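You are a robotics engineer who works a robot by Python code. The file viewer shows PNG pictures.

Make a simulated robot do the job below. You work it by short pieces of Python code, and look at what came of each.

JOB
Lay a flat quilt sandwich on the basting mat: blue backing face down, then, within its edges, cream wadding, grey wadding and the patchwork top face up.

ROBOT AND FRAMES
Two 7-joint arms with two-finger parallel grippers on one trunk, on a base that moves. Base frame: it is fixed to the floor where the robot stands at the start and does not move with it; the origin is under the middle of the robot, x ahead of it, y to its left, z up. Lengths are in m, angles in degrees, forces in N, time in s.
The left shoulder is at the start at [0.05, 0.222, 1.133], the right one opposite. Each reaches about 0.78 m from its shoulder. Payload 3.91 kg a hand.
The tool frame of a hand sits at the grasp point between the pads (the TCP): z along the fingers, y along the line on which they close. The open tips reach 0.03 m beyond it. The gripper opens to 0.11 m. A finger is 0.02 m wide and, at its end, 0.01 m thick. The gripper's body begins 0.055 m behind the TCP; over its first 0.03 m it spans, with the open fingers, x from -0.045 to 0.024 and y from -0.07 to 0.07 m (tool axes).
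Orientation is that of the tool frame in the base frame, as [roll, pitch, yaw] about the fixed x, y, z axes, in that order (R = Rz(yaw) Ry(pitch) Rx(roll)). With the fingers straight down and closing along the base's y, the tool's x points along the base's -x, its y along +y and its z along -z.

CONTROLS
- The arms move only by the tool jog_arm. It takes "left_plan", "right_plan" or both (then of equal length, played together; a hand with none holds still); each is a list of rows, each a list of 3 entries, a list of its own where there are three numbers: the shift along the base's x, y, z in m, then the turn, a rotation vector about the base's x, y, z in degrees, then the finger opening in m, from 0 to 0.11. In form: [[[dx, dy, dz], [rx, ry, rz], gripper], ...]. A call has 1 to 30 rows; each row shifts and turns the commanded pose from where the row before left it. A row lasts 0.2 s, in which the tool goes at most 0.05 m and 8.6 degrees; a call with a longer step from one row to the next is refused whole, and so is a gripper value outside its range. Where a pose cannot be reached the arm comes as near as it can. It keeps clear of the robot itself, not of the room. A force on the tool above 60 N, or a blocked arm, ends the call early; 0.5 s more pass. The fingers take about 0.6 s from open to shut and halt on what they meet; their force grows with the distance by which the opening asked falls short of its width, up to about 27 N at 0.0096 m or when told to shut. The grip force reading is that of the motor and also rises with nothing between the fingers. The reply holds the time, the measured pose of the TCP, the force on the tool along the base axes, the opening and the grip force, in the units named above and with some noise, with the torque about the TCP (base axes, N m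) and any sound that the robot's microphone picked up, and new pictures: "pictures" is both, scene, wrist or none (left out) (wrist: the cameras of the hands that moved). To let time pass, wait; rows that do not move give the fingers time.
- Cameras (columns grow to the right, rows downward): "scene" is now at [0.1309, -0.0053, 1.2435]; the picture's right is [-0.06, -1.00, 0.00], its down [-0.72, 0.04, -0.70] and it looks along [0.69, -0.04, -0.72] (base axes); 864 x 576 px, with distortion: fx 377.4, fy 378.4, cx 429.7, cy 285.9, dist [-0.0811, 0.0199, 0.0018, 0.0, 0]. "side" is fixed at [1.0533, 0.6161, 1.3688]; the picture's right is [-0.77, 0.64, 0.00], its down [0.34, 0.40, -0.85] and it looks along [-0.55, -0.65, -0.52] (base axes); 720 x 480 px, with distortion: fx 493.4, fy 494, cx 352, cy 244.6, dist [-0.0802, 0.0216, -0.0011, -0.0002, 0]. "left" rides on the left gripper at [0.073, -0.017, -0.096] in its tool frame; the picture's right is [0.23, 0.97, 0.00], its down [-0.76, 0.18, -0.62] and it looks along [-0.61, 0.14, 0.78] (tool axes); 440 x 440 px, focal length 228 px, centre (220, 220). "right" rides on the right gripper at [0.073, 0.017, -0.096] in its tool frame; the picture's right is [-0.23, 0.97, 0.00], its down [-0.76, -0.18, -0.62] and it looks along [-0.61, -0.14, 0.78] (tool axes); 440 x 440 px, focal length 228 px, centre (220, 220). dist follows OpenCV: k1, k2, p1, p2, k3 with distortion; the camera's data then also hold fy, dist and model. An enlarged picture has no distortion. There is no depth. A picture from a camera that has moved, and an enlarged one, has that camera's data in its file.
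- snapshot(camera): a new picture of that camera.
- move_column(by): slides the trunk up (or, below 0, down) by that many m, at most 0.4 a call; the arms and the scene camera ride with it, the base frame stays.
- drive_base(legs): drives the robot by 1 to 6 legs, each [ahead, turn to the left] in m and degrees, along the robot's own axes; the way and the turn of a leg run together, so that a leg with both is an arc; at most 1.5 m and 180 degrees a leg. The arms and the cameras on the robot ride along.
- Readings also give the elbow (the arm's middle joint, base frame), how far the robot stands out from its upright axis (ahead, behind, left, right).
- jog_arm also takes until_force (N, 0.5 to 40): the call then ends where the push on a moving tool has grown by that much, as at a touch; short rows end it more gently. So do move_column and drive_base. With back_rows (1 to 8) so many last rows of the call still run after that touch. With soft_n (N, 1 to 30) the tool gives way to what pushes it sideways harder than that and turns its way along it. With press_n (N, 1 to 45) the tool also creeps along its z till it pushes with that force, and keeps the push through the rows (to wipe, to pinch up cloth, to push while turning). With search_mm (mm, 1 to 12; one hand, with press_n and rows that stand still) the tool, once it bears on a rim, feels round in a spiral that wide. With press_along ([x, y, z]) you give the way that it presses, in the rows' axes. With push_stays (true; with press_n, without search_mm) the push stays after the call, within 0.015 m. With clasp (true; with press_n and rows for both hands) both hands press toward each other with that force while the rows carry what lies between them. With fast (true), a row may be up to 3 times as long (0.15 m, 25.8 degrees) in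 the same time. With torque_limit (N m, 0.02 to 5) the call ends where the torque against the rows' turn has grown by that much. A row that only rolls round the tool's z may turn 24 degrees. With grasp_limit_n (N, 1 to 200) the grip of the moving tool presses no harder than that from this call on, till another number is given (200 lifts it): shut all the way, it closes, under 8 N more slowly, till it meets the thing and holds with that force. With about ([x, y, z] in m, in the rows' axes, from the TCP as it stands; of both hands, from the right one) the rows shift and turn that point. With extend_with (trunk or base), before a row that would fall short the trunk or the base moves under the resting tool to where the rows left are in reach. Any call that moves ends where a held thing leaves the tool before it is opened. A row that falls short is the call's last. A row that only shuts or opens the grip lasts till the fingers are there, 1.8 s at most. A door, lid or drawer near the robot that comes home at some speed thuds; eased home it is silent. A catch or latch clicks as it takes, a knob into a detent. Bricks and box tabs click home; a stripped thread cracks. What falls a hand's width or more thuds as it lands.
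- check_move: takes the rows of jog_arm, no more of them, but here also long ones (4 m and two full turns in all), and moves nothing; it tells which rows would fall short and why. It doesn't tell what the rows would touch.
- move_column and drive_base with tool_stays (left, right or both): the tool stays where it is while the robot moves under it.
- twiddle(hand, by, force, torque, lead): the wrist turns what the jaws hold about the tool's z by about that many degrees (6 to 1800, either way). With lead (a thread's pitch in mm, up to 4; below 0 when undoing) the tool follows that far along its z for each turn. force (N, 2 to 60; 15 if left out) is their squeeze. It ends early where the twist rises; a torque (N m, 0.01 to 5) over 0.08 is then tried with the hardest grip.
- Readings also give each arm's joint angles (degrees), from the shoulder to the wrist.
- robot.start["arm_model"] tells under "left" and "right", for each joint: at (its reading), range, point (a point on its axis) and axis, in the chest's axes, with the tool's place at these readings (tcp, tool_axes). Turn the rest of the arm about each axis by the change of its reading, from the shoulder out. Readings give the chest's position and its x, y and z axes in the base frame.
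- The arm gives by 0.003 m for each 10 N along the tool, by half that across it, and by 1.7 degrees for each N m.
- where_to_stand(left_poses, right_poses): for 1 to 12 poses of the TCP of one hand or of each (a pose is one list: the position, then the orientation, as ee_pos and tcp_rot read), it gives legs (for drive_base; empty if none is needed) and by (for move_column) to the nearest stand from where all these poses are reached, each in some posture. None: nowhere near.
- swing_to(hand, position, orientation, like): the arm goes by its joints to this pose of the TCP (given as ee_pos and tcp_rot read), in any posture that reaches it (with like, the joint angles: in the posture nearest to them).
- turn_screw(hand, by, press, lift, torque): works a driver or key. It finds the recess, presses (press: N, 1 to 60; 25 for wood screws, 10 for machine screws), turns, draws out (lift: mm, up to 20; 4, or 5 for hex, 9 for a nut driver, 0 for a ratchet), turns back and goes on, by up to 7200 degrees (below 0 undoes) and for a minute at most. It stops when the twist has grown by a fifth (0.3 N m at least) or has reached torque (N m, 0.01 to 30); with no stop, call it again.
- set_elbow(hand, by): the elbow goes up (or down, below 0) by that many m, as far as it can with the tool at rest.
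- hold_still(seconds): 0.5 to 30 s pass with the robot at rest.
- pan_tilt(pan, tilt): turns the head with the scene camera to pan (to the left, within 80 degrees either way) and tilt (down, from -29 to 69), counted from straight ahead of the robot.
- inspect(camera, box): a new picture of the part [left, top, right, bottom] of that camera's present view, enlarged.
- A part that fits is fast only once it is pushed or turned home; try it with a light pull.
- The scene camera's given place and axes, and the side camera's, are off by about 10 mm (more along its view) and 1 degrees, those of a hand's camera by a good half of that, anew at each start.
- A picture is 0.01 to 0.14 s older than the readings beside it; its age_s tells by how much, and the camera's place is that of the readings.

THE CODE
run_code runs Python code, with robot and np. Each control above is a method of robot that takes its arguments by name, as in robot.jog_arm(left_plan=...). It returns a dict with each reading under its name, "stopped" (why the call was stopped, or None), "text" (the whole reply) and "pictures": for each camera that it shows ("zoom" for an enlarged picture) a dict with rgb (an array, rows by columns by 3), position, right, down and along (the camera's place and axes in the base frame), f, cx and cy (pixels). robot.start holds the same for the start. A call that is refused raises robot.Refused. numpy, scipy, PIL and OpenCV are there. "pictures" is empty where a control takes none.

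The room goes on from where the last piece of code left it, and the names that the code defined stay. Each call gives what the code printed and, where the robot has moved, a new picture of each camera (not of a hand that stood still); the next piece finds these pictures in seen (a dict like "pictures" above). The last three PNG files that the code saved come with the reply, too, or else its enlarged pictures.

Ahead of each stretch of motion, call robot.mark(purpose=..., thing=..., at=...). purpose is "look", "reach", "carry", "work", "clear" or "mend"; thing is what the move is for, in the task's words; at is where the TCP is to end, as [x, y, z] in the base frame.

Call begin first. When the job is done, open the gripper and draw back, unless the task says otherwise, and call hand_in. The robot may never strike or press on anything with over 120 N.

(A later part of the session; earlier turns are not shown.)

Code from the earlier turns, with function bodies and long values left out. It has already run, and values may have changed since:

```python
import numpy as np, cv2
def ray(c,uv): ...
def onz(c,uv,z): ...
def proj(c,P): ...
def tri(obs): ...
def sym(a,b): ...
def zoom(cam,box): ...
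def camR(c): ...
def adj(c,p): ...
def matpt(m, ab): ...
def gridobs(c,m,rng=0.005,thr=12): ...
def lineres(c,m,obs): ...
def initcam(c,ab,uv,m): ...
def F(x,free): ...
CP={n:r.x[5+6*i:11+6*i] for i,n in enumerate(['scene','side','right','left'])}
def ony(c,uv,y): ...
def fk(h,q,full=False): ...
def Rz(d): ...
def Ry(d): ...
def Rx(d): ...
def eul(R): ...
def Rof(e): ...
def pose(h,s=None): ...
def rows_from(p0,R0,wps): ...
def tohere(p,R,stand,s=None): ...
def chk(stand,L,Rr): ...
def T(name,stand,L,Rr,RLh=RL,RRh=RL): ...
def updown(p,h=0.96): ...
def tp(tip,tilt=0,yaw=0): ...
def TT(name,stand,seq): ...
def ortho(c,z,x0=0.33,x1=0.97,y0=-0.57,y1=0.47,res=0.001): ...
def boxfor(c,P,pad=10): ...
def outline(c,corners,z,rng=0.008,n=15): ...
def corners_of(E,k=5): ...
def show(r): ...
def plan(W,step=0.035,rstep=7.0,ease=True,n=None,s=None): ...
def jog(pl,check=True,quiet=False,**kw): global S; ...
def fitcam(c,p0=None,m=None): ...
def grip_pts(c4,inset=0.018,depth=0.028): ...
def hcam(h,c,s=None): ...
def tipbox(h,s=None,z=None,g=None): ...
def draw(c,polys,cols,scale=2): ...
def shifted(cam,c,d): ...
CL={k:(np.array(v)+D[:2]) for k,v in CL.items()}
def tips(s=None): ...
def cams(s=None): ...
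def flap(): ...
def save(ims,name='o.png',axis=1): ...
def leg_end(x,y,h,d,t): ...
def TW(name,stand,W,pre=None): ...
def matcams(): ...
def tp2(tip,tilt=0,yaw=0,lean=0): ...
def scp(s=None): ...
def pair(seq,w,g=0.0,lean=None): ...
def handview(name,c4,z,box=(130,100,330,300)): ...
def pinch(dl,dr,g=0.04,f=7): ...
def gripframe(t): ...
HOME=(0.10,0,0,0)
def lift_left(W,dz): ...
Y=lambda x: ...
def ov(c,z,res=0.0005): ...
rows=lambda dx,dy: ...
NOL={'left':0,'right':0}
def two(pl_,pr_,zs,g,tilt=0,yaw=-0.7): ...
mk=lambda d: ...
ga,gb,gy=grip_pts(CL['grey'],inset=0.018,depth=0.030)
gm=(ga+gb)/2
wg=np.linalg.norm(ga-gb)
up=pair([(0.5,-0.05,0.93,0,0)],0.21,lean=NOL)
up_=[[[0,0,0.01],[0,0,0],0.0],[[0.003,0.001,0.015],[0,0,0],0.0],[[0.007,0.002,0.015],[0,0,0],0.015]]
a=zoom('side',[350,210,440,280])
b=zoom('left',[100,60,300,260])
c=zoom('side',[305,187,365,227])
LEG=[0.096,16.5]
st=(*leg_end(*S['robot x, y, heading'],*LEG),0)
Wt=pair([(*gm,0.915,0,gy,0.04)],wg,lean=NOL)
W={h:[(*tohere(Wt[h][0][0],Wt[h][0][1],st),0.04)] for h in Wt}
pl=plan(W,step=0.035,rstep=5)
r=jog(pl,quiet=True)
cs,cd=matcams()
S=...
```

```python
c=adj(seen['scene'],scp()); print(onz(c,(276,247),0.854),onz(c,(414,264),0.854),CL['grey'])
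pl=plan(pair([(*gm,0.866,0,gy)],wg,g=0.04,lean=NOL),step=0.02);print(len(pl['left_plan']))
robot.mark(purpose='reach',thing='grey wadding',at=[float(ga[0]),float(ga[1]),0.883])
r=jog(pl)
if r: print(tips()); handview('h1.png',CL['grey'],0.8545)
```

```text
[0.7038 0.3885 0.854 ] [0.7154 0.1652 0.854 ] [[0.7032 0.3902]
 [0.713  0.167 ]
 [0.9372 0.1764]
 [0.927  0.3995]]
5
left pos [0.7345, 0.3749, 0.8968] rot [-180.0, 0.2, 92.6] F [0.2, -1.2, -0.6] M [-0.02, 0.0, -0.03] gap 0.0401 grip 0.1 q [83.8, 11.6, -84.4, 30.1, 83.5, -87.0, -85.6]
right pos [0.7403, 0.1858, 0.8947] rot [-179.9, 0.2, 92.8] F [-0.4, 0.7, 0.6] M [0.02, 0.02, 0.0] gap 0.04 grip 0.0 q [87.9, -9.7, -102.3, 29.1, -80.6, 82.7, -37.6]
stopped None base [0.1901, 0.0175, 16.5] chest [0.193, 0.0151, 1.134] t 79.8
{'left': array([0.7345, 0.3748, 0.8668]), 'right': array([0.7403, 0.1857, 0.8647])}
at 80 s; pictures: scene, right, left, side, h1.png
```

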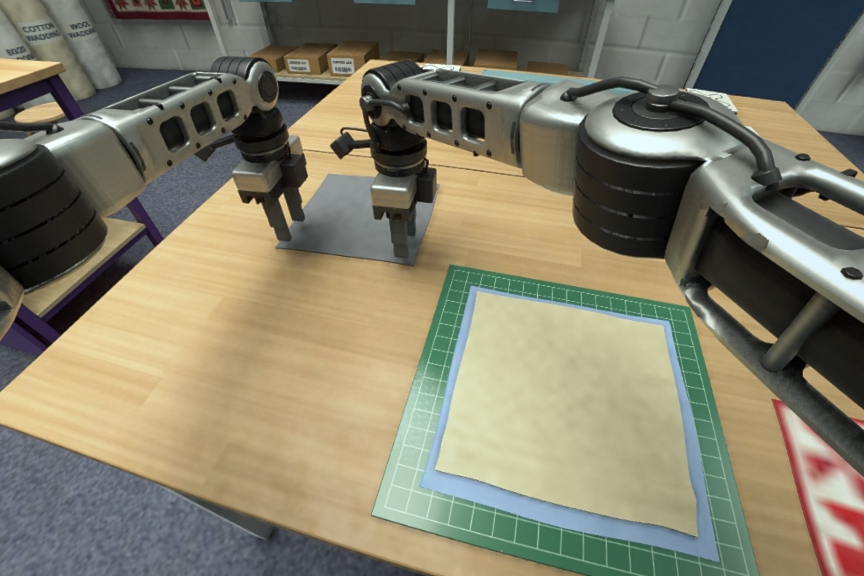

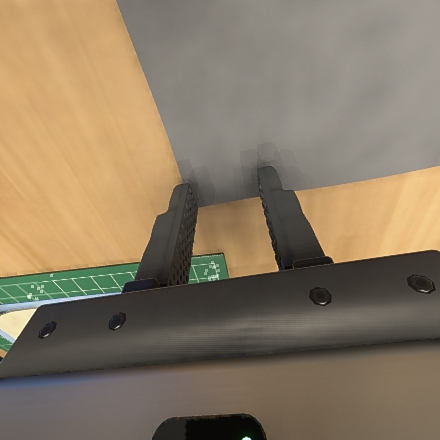

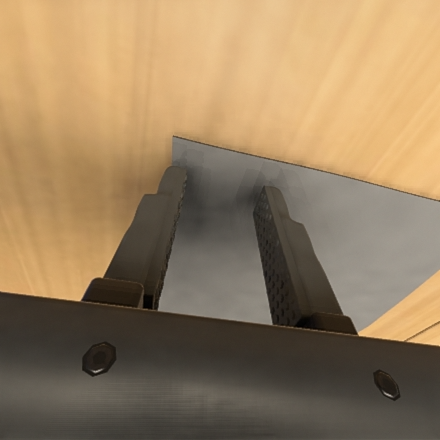

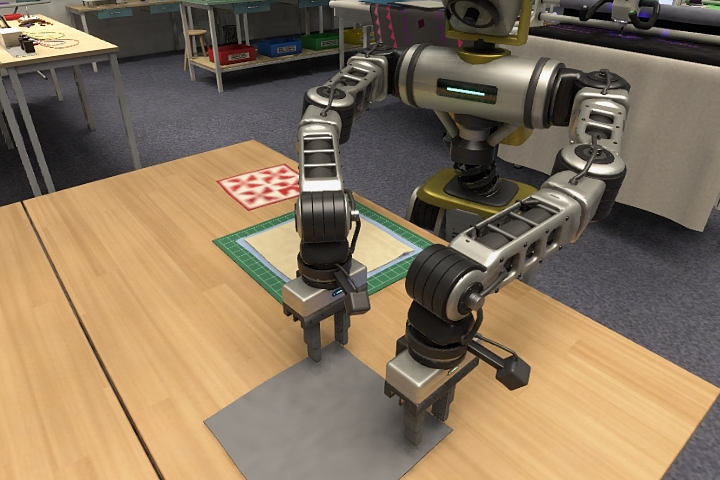

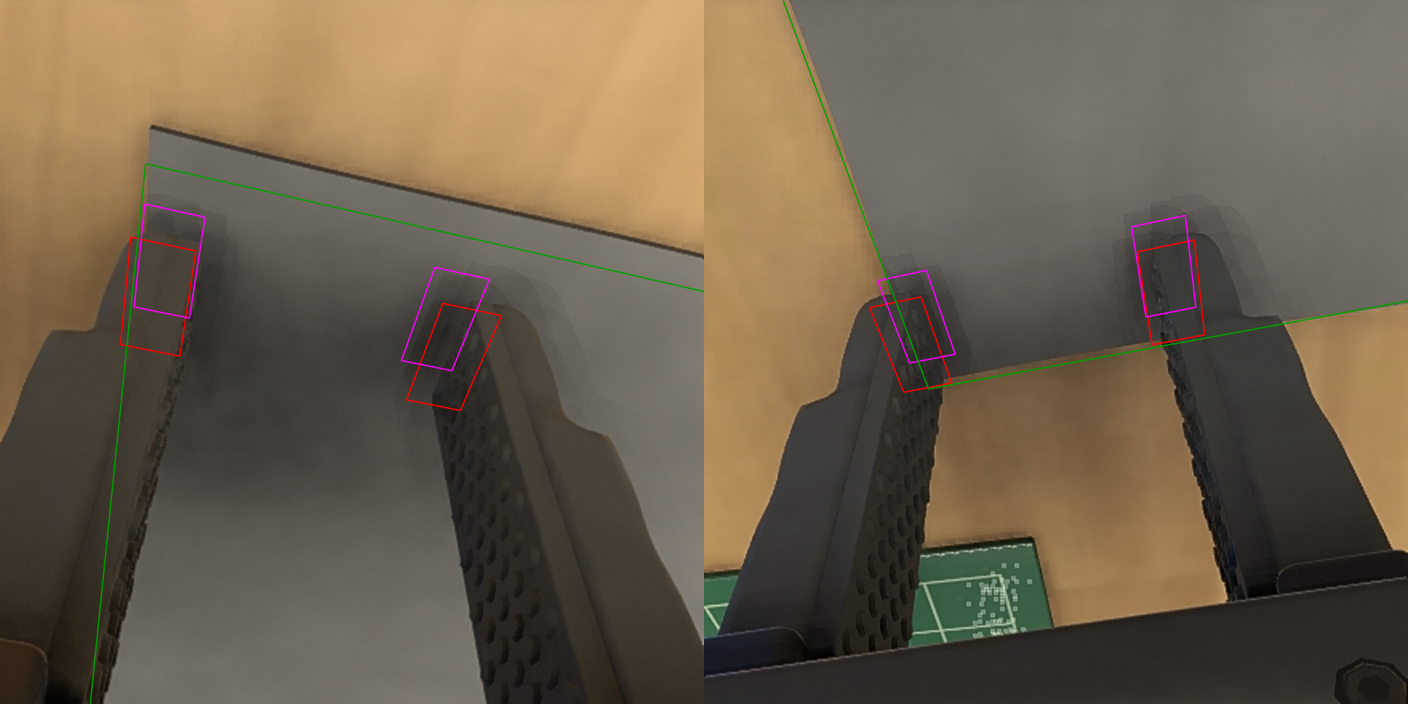

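```python
def pinch(dl,dr,g=0.04,f=7,to=0.0):
    mk=lambda d:[[list(d),[0,0,0],g]]+[[[0,0,0],[0,0,0],g]]*5+[[[0,0,0],[0,0,0],to]]
    return jog({'left_plan':mk(dl),'right_plan':mk(dr)},check=False,press_n=f)
r=pinch([0.0,0.0,-0.007],[0.002,0.0005,-0.006],to=0.001); print(tips())
save([zoom('left',[140,100,320,280]),zoom('right',[140,100,320,280]),zoom('scene',[250,160,460,290])],'p1.png')
zc_=adj(zoom('scene',[250,160,460,290]),scp()); zs=adj(zoom('side',[190,320,480,480]),CP['side'])
t=tips(); m_,f_,e_,WG=gripframe(t); ywg=np.degrees(np.arctan2(f_[1],f_[0])); print(m_,ywg,WG,t)
for c in (zc_,zs):
    E=outline(c,CL['grey']-np.array([[0.018,0]]*4),0.8535,rng=0.008)
    for nm,e in list(zip(('near','right','far','left'),E))[1:]: print(nm,np.round(np.c_[(e-m_)@f_,(e-m_)@e_][::2].T,4).tolist())
```

```text
left pos [0.7349, 0.3733, 0.8831] rot [179.7, -0.1, 92.5] F [-0.7, -1.6, 6.2] M [0.02, -0.01, 0.02] gap 0.0041 grip 27.2 q [82.3, 10.9, -84.1, 29.0, 82.4, -85.3, -86.1]
right pos [0.7427, 0.187, 0.8835] rot [-180.0, -0.2, 92.7] F [-0.4, 1.8, 6.6] M [0.04, -0.03, -0.01] gap 0.0046 grip 8.0 q [86.2, -11.2, -102.4, 25.5, -80.9, 81.5, -39.6]
stopped None base [0.1901, 0.0175, 16.5] chest [0.1908, 0.0135, 1.1348] t 86.1
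{'left': array([0.7351, 0.3734, 0.8531]), 'right': array([0.7427, 0.1871, 0.8535])}
[0.7389 0.2802] 2.349035689340462 0.18641120219169413 {'left': array([0.7351, 0.3734, 0.8531]), 'right': array([0.7427, 0.1871, 0.8535])}
right [[-0.0373, -0.0084, 0.0204, 0.0493, 0.0781, 0.107, 0.1359, 0.1647], [-0.1041, -0.1117, -0.1123, -0.1147, -0.1158, -0.1156, -0.1162, -0.1137]]
far [[0.1779, 0.1827, 0.1776, 0.1787, 0.1825, 0.1812, 0.1801, 0.1797], [-0.1, -0.0712, -0.0425, -0.0138, 0.0149, 0.0436, 0.0723, 0.1011]]
left [[0.1637, 0.1349, 0.1061, 0.0773, 0.0485, 0.0197, -0.0091, -0.0379], [0.1104, 0.1096, 0.11, 0.1107, 0.1061, 0.1097, 0.1103, 0.1057]]
right [[-0.0373, -0.0084, 0.0204, 0.0493, 0.0781, 0.107, 0.1359, 0.1647], [-0.1083, -0.1073, -0.1121, -0.1149, -0.116, -0.1158, -0.1146, -0.1137]]
far [[0.1795, 0.1789, 0.1802, 0.1815, 0.1813, nan, nan, nan], [-0.1, -0.0712, -0.0425, -0.0138, 0.0149, nan, nan, nan]]
left [[nan, nan, nan, 0.0773, 0.0485, 0.0197, -0.0091, -0.0379], [nan, nan, nan, 0.1107, 0.1111, 0.1117, 0.1123, 0.1159]]
at 86 s; pictures: scene, right, left, side, p1.png
```

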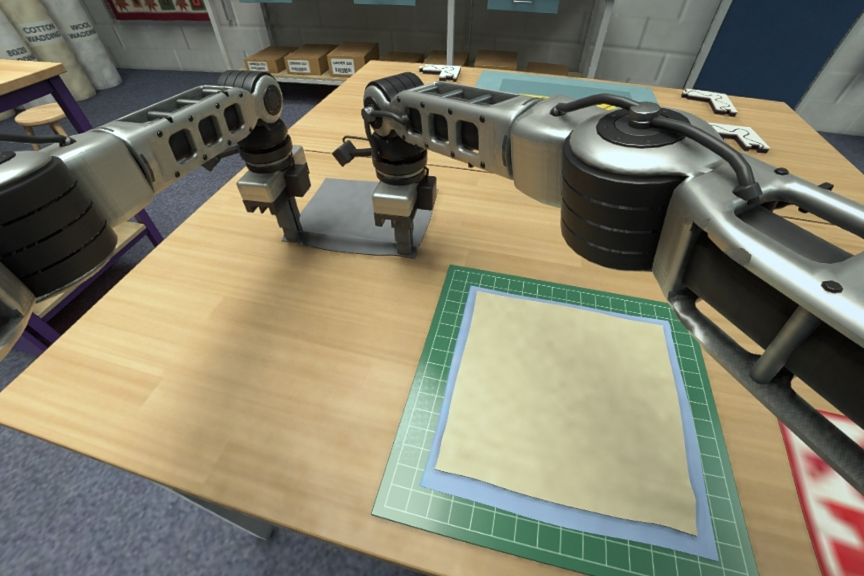

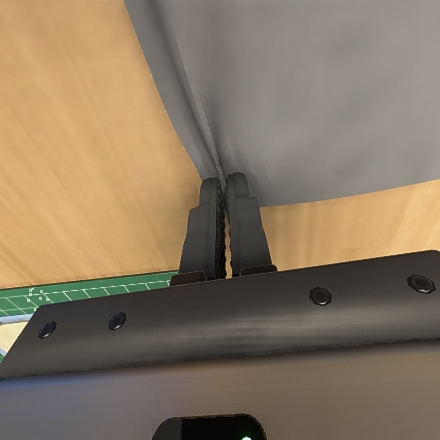

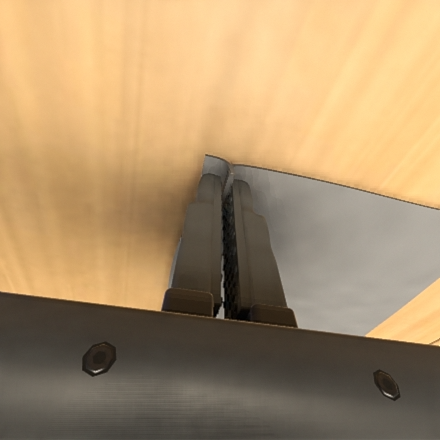

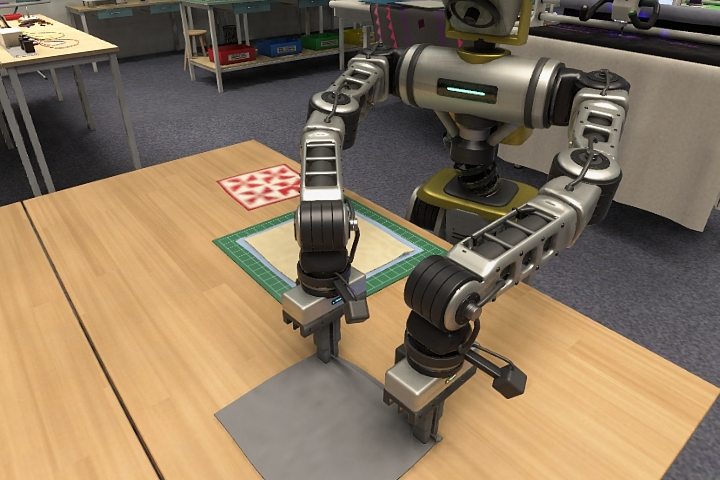

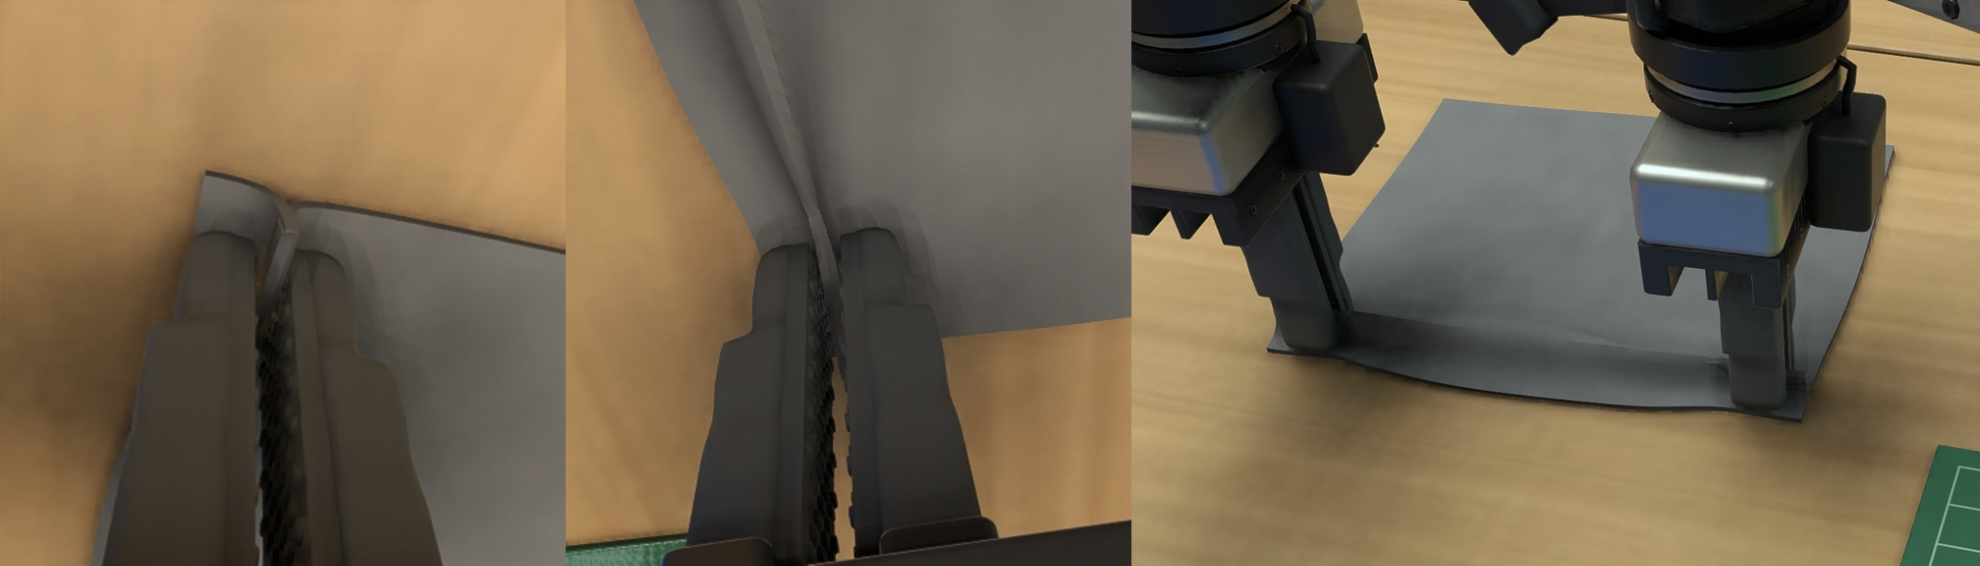

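```python
W=pair([(m_[0]+0.005,m_[1],0.905,0,ywg),(m_[0]+0.01,m_[1]-0.01,0.99,8,ywg),(m_[0]+0.012,m_[1]-0.05,1.05,14,ywg+4)],WG-0.0015,g=0.001,lean=NOL)
We=pair([(0.662,-0.053,1.064,15,-1.2)],WG-0.0015,g=0.001,lean=NOL)
for h in W: W[h].append((*tohere(We[h][0][0],We[h][0][1],HOME),0.001))
pl=plan(W,step=0.03,rstep=5);print(len(pl['left_plan']))
robot.mark(purpose='carry',thing='grey wadding',at=[0.654,0.04,1.093])
r=jog(pl)
if r and not r['stopped'] and min(r['left_finger_gap'],r['right_finger_gap'])>0.0025:
    S=robot.drive_base(legs=[[-0.094,-16.5]]); show(S); print(tips())
    a1=zoom('side',[200,80,400,330]);c1=zoom('scene',[320,70,600,300]);save([a1],'s1.png');save([c1],'s2.png')
```

```text
14
left pos [0.7117, 0.2152, 1.088] rot [165.4, 0.3, 105.3] F [-0.6, 0.2, -0.5] M [-0.02, 0.01, -0.05] gap 0.0039 grip 26.2 q [99.9, 12.1, -78.1, 67.5, 81.9, -97.8, -36.9]
right pos [0.7633, 0.0372, 1.0868] rot [164.8, 0.3, 105.1] F [0.0, 0.5, 0.3] M [0.01, 0.02, 0.01] gap 0.0043 grip 7.4 q [112.4, 28.0, -99.0, 78.2, -83.0, 86.5, -39.1]
stopped None base [0.1901, 0.0175, 16.5] chest [0.192, 0.0136, 1.1342] t 89.4
left pos [0.654, 0.0466, 1.0866] rot [165.1, 0.1, 88.9] F [-0.7, -1.0, -0.2] M [0.02, -0.01, 0.08] gap 0.0039 grip 27.1 q [99.8, 12.3, -78.2, 67.8, 81.6, -97.7, -36.7]
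right pos [0.6511, -0.1398, 1.0864] rot [165.0, 0.2, 88.5] F [0.5, 0.7, -0.4] M [-0.02, -0.02, 0.05] gap 0.0043 grip 7.5 q [112.4, 28.0, -99.0, 78.1, -83.0, 86.6, -39.2]
stopped None base [0.0978, 0.0005, 0.3] chest [0.0975, 0.0005, 1.1348] t 91.2
{'left': array([0.6617, 0.0464, 1.0576]), 'right': array([ 0.6589, -0.1401,  1.0574])}
at 91 s; pictures: scene, right, left, side, s1.png, s2.png
```

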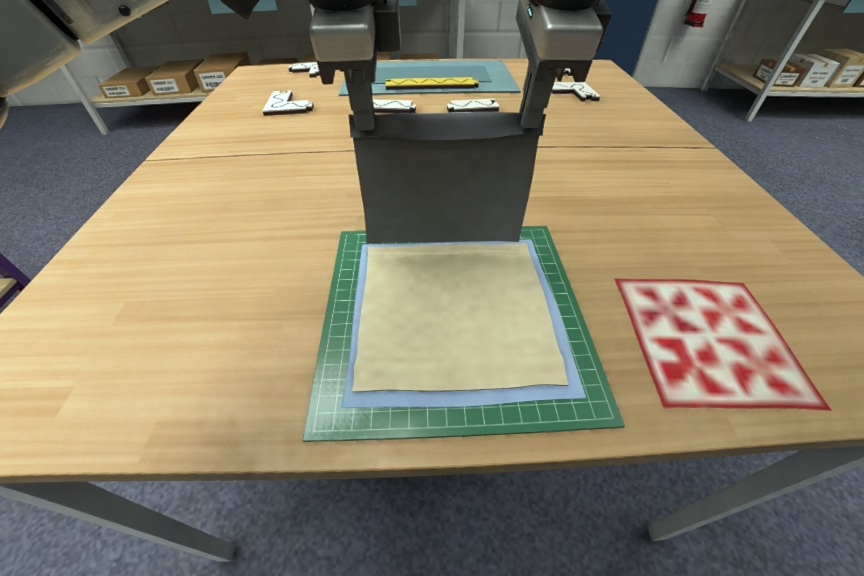

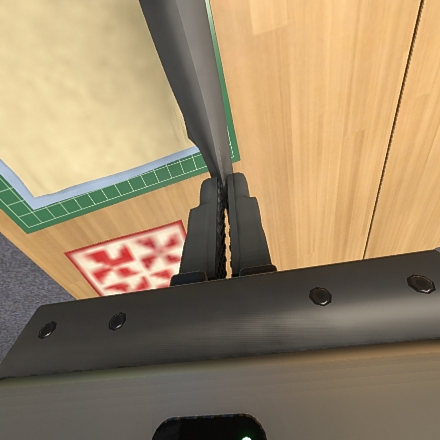

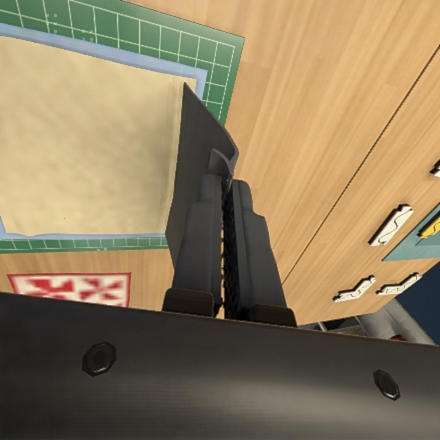

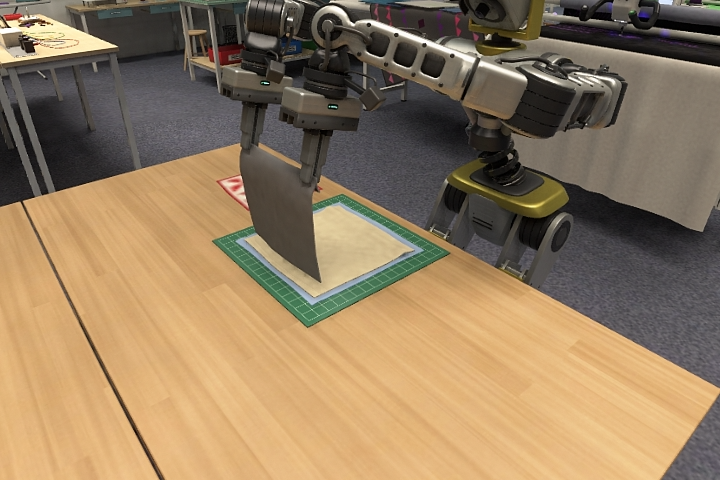

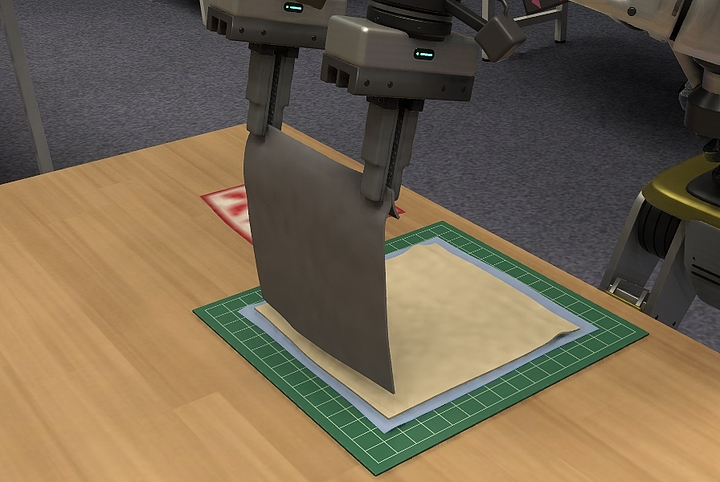

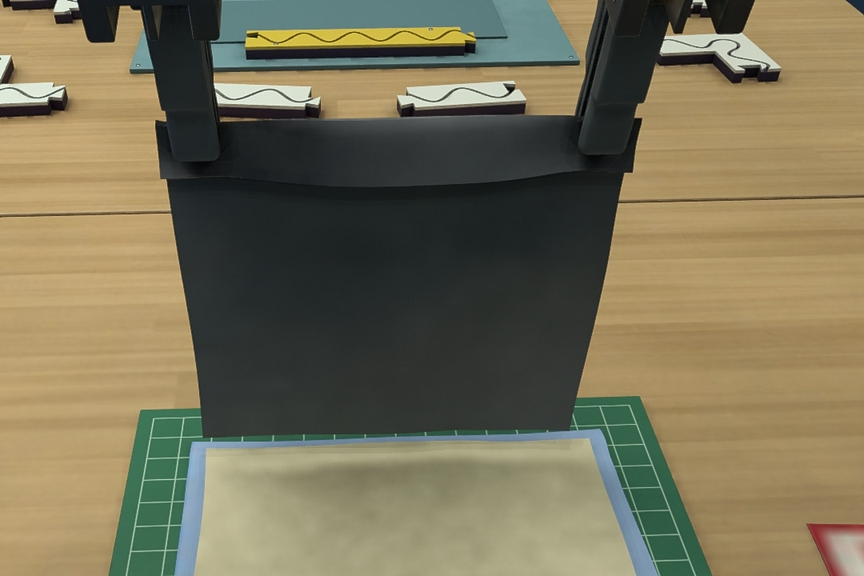

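```python
cs,cd=matcams(); p,n,sv=fitcam(cs,scp());print('scene drift',p[:3]-scp()[:3],np.degrees(p[3:]-scp()[3:]),n,sv)
A=adj(a1,CP['side']);C=adj(c1,p)
print('bl',tri([(A,(395,393)),(C,(202,437))]));print('br',tri([(A,(262,297)),(C,(570,430))]))
print('mid',onz(C,(386,433),0.877),tips())
save([cs],'s1.png')
```

```text
scene drift [ 0.0003  0.     -0.0001] [-0.0094  0.0051 -0.0001] 145 0.14021194017368147
bl (array([0.6676, 0.0646, 0.8795]), array([0.0014, 0.0014]))
br (array([ 0.6687, -0.1644,  0.8742]), array([0.0024, 0.0024]))
mid [ 0.6664 -0.0472  0.877 ] {'left': array([0.6617, 0.0464, 1.0576]), 'right': array([ 0.6589, -0.1401,  1.0574])}
at 92 s; pictures: s1.png
```

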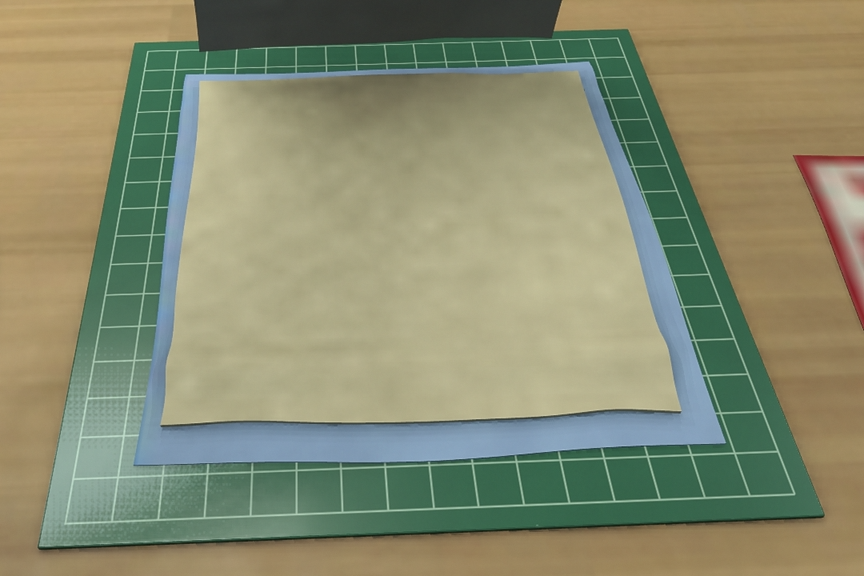

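```python
Y=lambda x:-0.0508-0.022*(x-0.49)
seq=[(x,Y(x),z,t,-1.2) for x,z,t in ((0.658,1.041,15),(0.643,1.027,15),(0.611,1.003,14),(0.565,0.962,11),(0.524,0.92,6),(0.503,0.895,0),(0.493,0.879,-7))]
pl=plan(pair(seq,WG-0.0015,g=0.001,lean=NOL),step=0.02,rstep=4);print(len(pl['left_plan']))
robot.mark(purpose='carry',thing='grey wadding',at=[0.499,0.042,0.909])
r=jog(pl); print(tips())
cs,cd=matcams()
save([ov(adj(cs,scp()),0.8615),ov(adj(cd,CP['side']),0.8615)],'c2.png')
a=zoom('side',[340,210,430,280]);b=zoom('left',[150,110,290,230]);c=zoom('right',[80,0,300,220]);save([a,b,c],'t1.png')
```

```text
17
left pos [0.4983, 0.0422, 0.9094] rot [-173.0, -0.1, 88.8] F [-0.6, -0.3, 0.4] M [0.01, -0.07, -0.03] gap 0.0039 grip 26.7 q [80.1, 21.4, -84.5, 97.3, 87.9, -95.1, -15.7]
right pos [0.4951, -0.1438, 0.9102] rot [-173.0, 0.1, 88.6] F [0.4, 0.2, -0.6] M [-0.01, -0.01, 0.02] gap 0.0043 grip 6.7 q [98.5, 39.2, -107.2, 107.6, -80.6, 79.5, -22.9]
stopped None base [0.0975, 0.0005, 0.3] chest [0.0972, 0.0008, 1.1317] t 95.7
{'left': array([0.4946, 0.0423, 0.8796]), 'right': array([ 0.4914, -0.1438,  0.8804])}
at 96 s; pictures: scene, right, left, side, c2.png, t1.png
```

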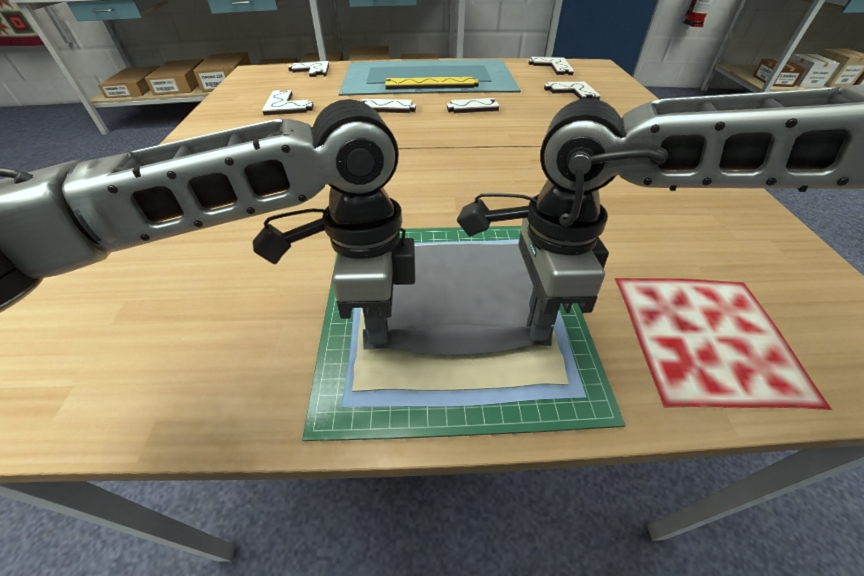

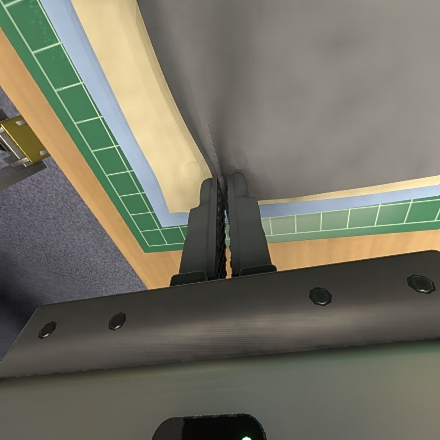

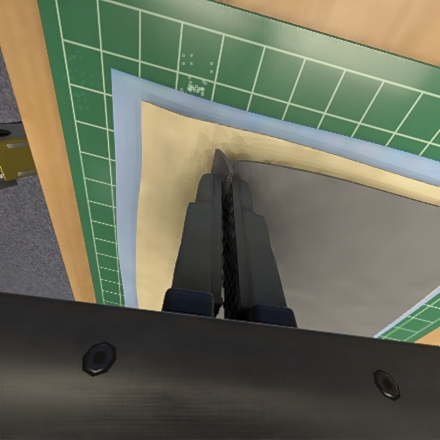

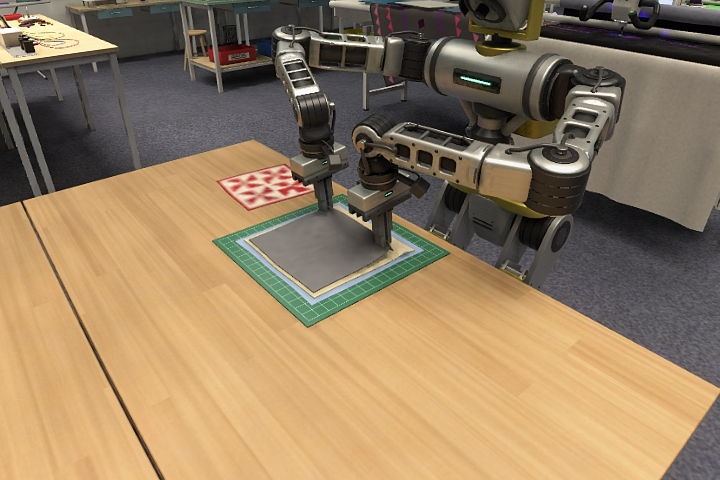

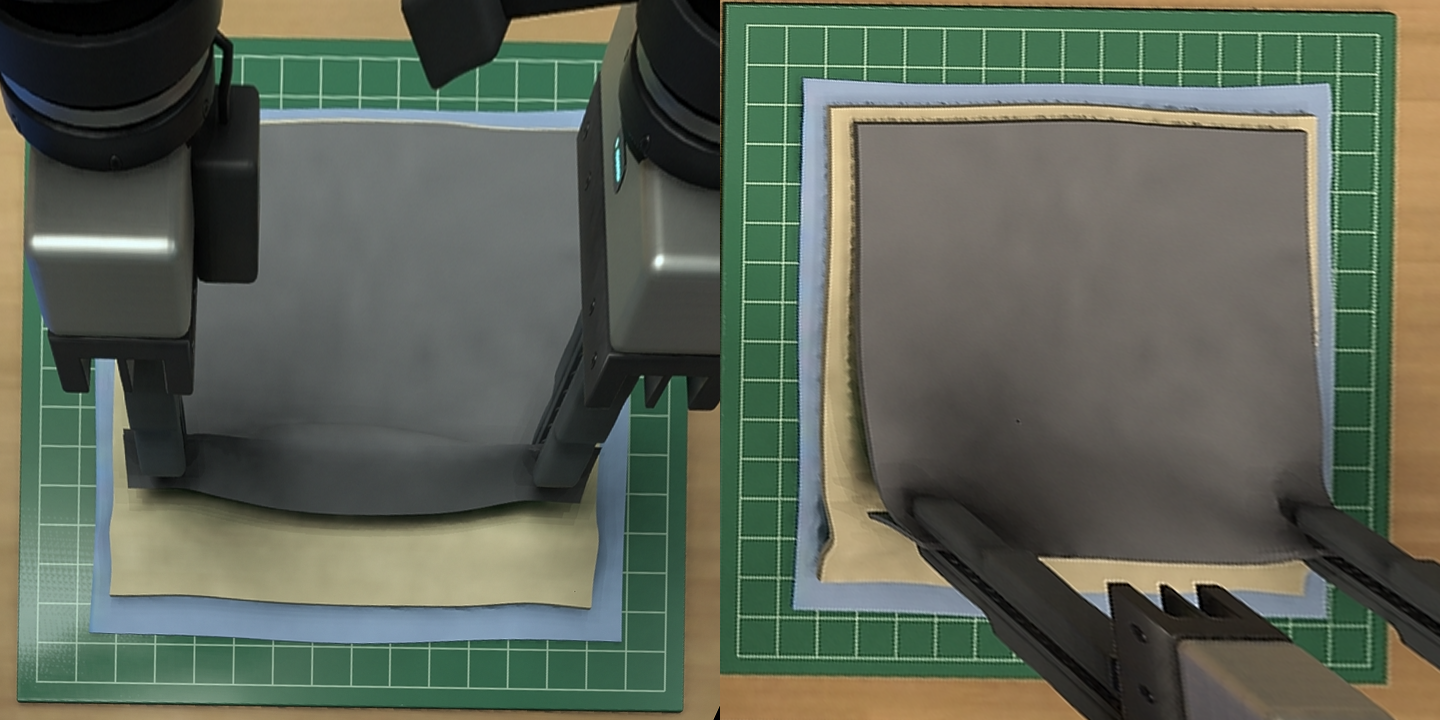

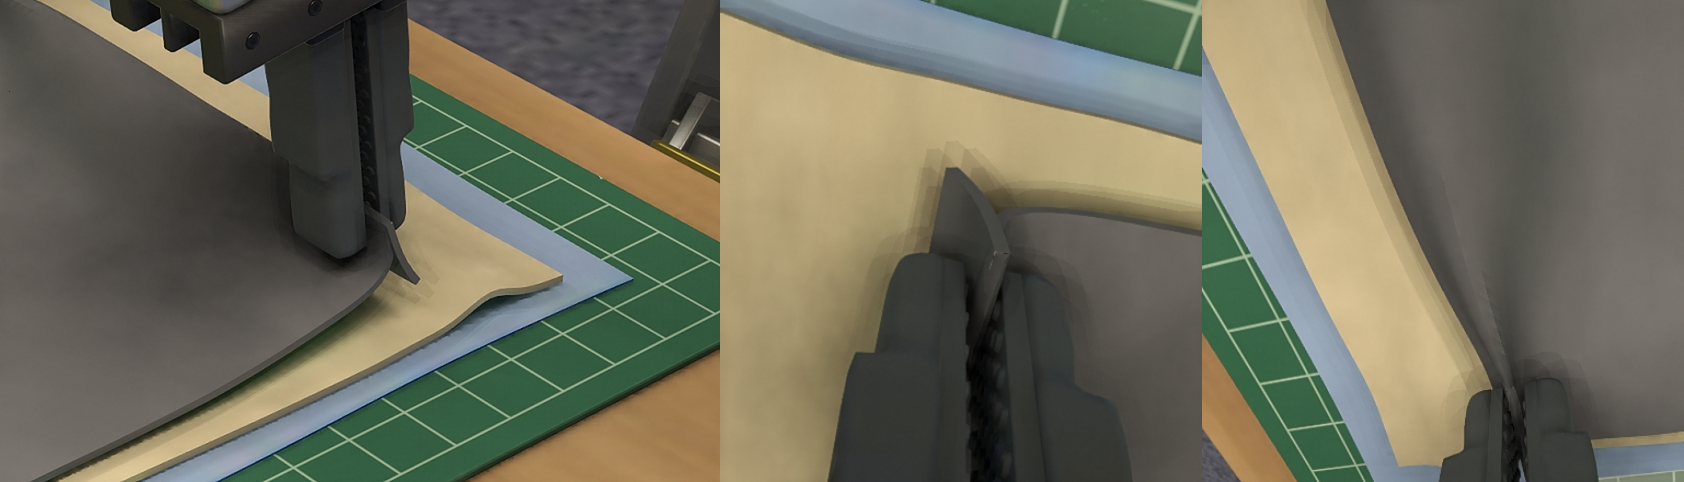

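```python
rows=[[[-0.002,0,0],[0,0,0],0.001],[[-0.0018,0,-0.001],[0,0,0],0.001]]
r=jog({'left_plan':rows,'right_plan':rows},quiet=True); print(tips())
robot.mark(purpose='clear',thing='grey wadding',at=[0.485,0.042,0.94])
rel=[[[-0.002,0,0],[0,0,0],0.025],[[-0.004,0,0.002],[0,-1,0],0.05],[[-0.003,0,0.012],[0,-3,0],0.05],[[0,0,0.018],[0,-3,0],0.05]]
r=jog({'left_plan':rel,'right_plan':rel}); print(tips())
cs,cd=matcams()
save([ov(adj(cs,scp()),0.8615),ov(adj(cd,CP['side']),0.8615)],'c2.png')
a=zoom('side',[345,210,435,280]);b=zoom('left',[100,60,300,260]);c=zoom('side',[305,187,365,227]);save([a,b,c],'t1.png')
```

```text
{'left': array([0.4911, 0.0415, 0.8782]), 'right': array([ 0.4866, -0.144 ,  0.8766])}
left pos [0.4854, 0.0395, 0.9416] rot [180.0, -0.3, 88.9] F [0.2, 0.3, -0.8] M [-0.02, 0.02, -0.03] gap 0.0502 grip 0.1 q [83.5, 22.8, -82.9, 106.1, 85.4, -96.3, -8.6]
right pos [0.4801, -0.1411, 0.9397] rot [-179.9, 0.2, 88.7] F [-0.3, 0.1, -0.5] M [0.03, -0.02, 0.02] gap 0.0499 grip 0.1 q [102.9, 42.1, -105.6, 116.5, -84.4, 79.9, -16.0]
stopped None base [0.0975, 0.0005, 0.3] chest [0.0973, 0.0007, 1.1317] t 97.7
{'left': array([0.4854, 0.0397, 0.9116]), 'right': array([ 0.48  , -0.1412,  0.9097])}
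at 98 s; pictures: scene, right, left, side, c2.png, t1.png
```

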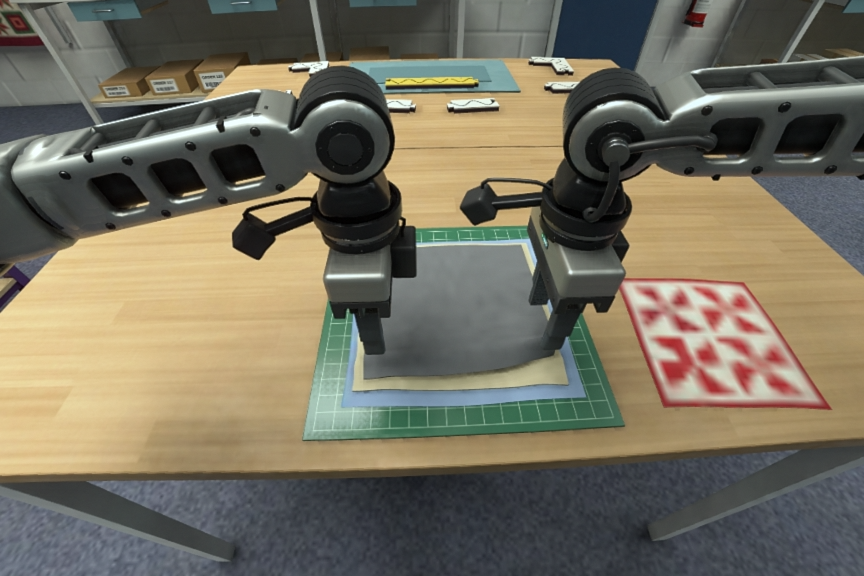

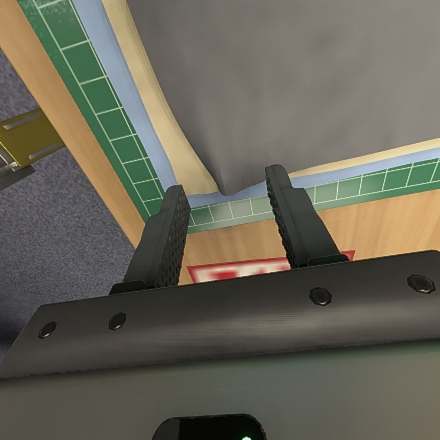

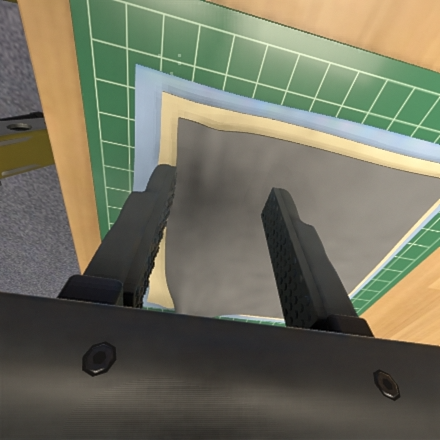

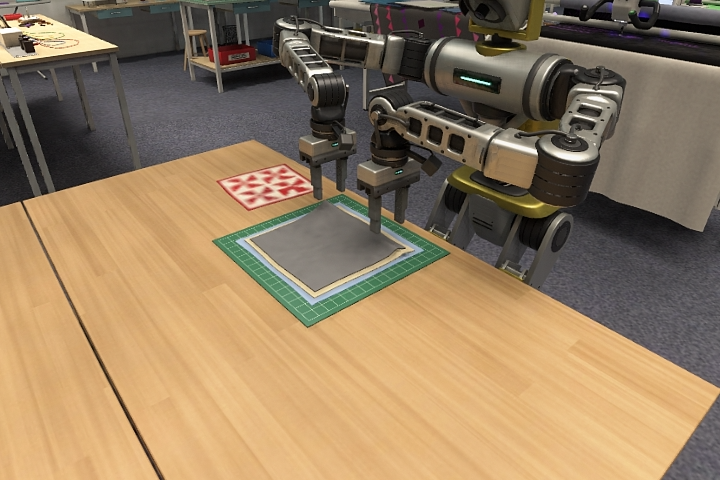

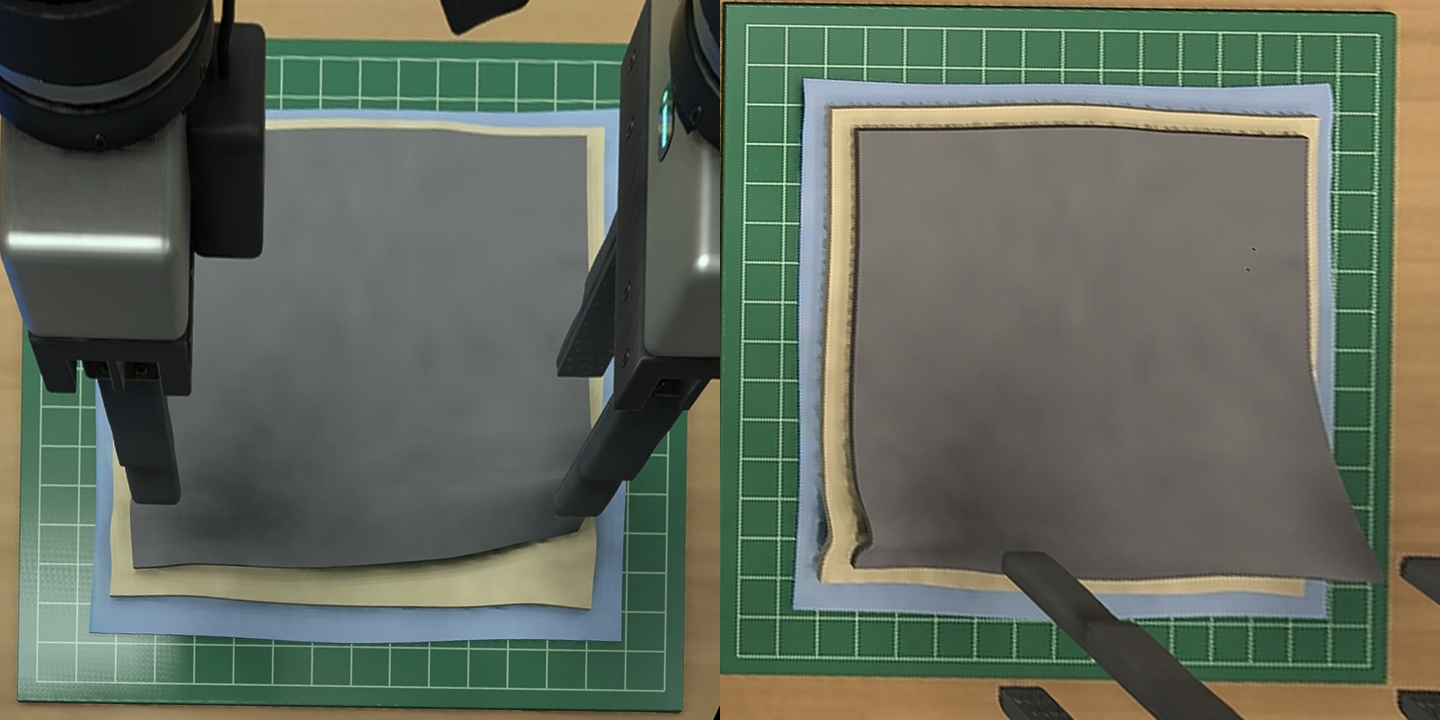

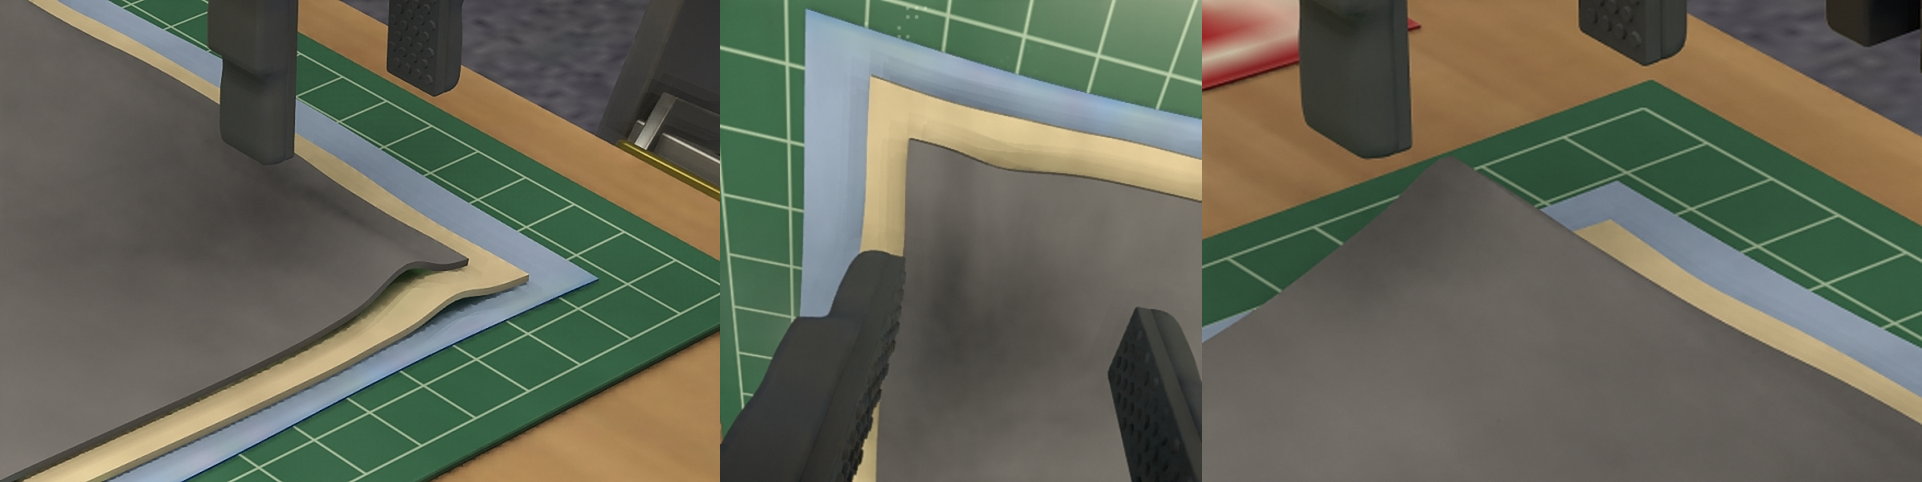

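```python
a=zoom('right',[150,110,310,270]);b=zoom('scene',[500,320,600,400]);c=zoom('side',[300,185,370,232]);d=zoom('left',[140,270,240,340])
save([a,b],'g1.png');save([c,d],'g2.png')
Ar=hcam('right',a);Bs=adj(b,scp());Cs=adj(c,CP['side'])
```

```text
at 98 s; pictures: g1.png, g2.png
```

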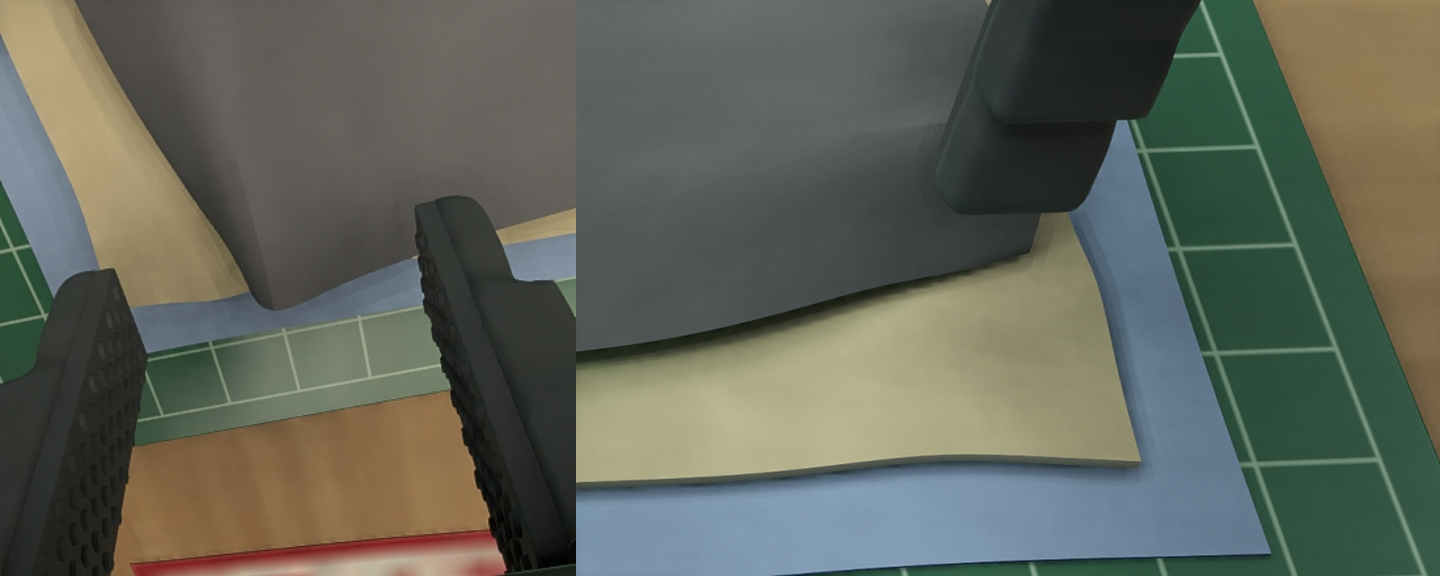

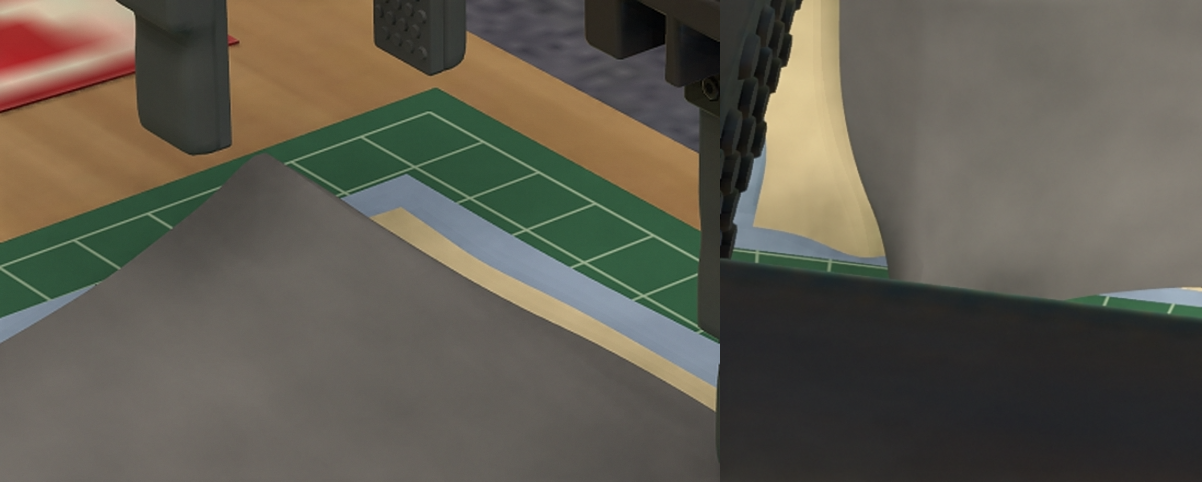

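```python
k=440/576
print('apex',tri([(Ar,(275*k,310*k)),(Cs,(265,153))]))
print('foot',tri([(Ar,(247*k,292*k)),(Bs,(1031-576,253))]), onz(Bs,(1031-576,253),0.864))
for uv in ((900,290),(750,328),(600,350)):
    print(uv,[onz(Bs,(uv[0]-576,uv[1]),z) for z in (0.861,0.865)])
print('cream corner',tri([(Ar,(132*k,305*k)),(Bs,(1140-576,462))]),onz(Bs,(1140-576,462),0.859))
print('ridge',onz(Bs,(900-576,128),0.882),onz(Bs,(700-576,165),0.875))
```

```text
apex (array([ 0.4781, -0.1594,  0.8903]), array([0.0006, 0.0006]))
foot (array([ 0.4685, -0.1655,  0.8643]), array([0.0026, 0.0026])) [ 0.4674 -0.1629  0.864 ]
(900, 290) [array([ 0.4635, -0.1406,  0.861 ]), array([ 0.4611, -0.1392,  0.865 ])]
(750, 328) [array([ 0.4578, -0.1145,  0.861 ]), array([ 0.4555, -0.1134,  0.865 ])]
(600, 350) [array([ 0.4552, -0.0894,  0.861 ]), array([ 0.4529, -0.0886,  0.865 ])]
cream corner (array([ 0.4355, -0.1739,  0.8509]), array([0.0009, 0.0009])) [ 0.4317 -0.1713  0.859 ]
ridge [ 0.4811 -0.1407  0.882 ] [ 0.4804 -0.1086  0.875 ]
at 98 s; pictures: none, as the robot has not moved
```

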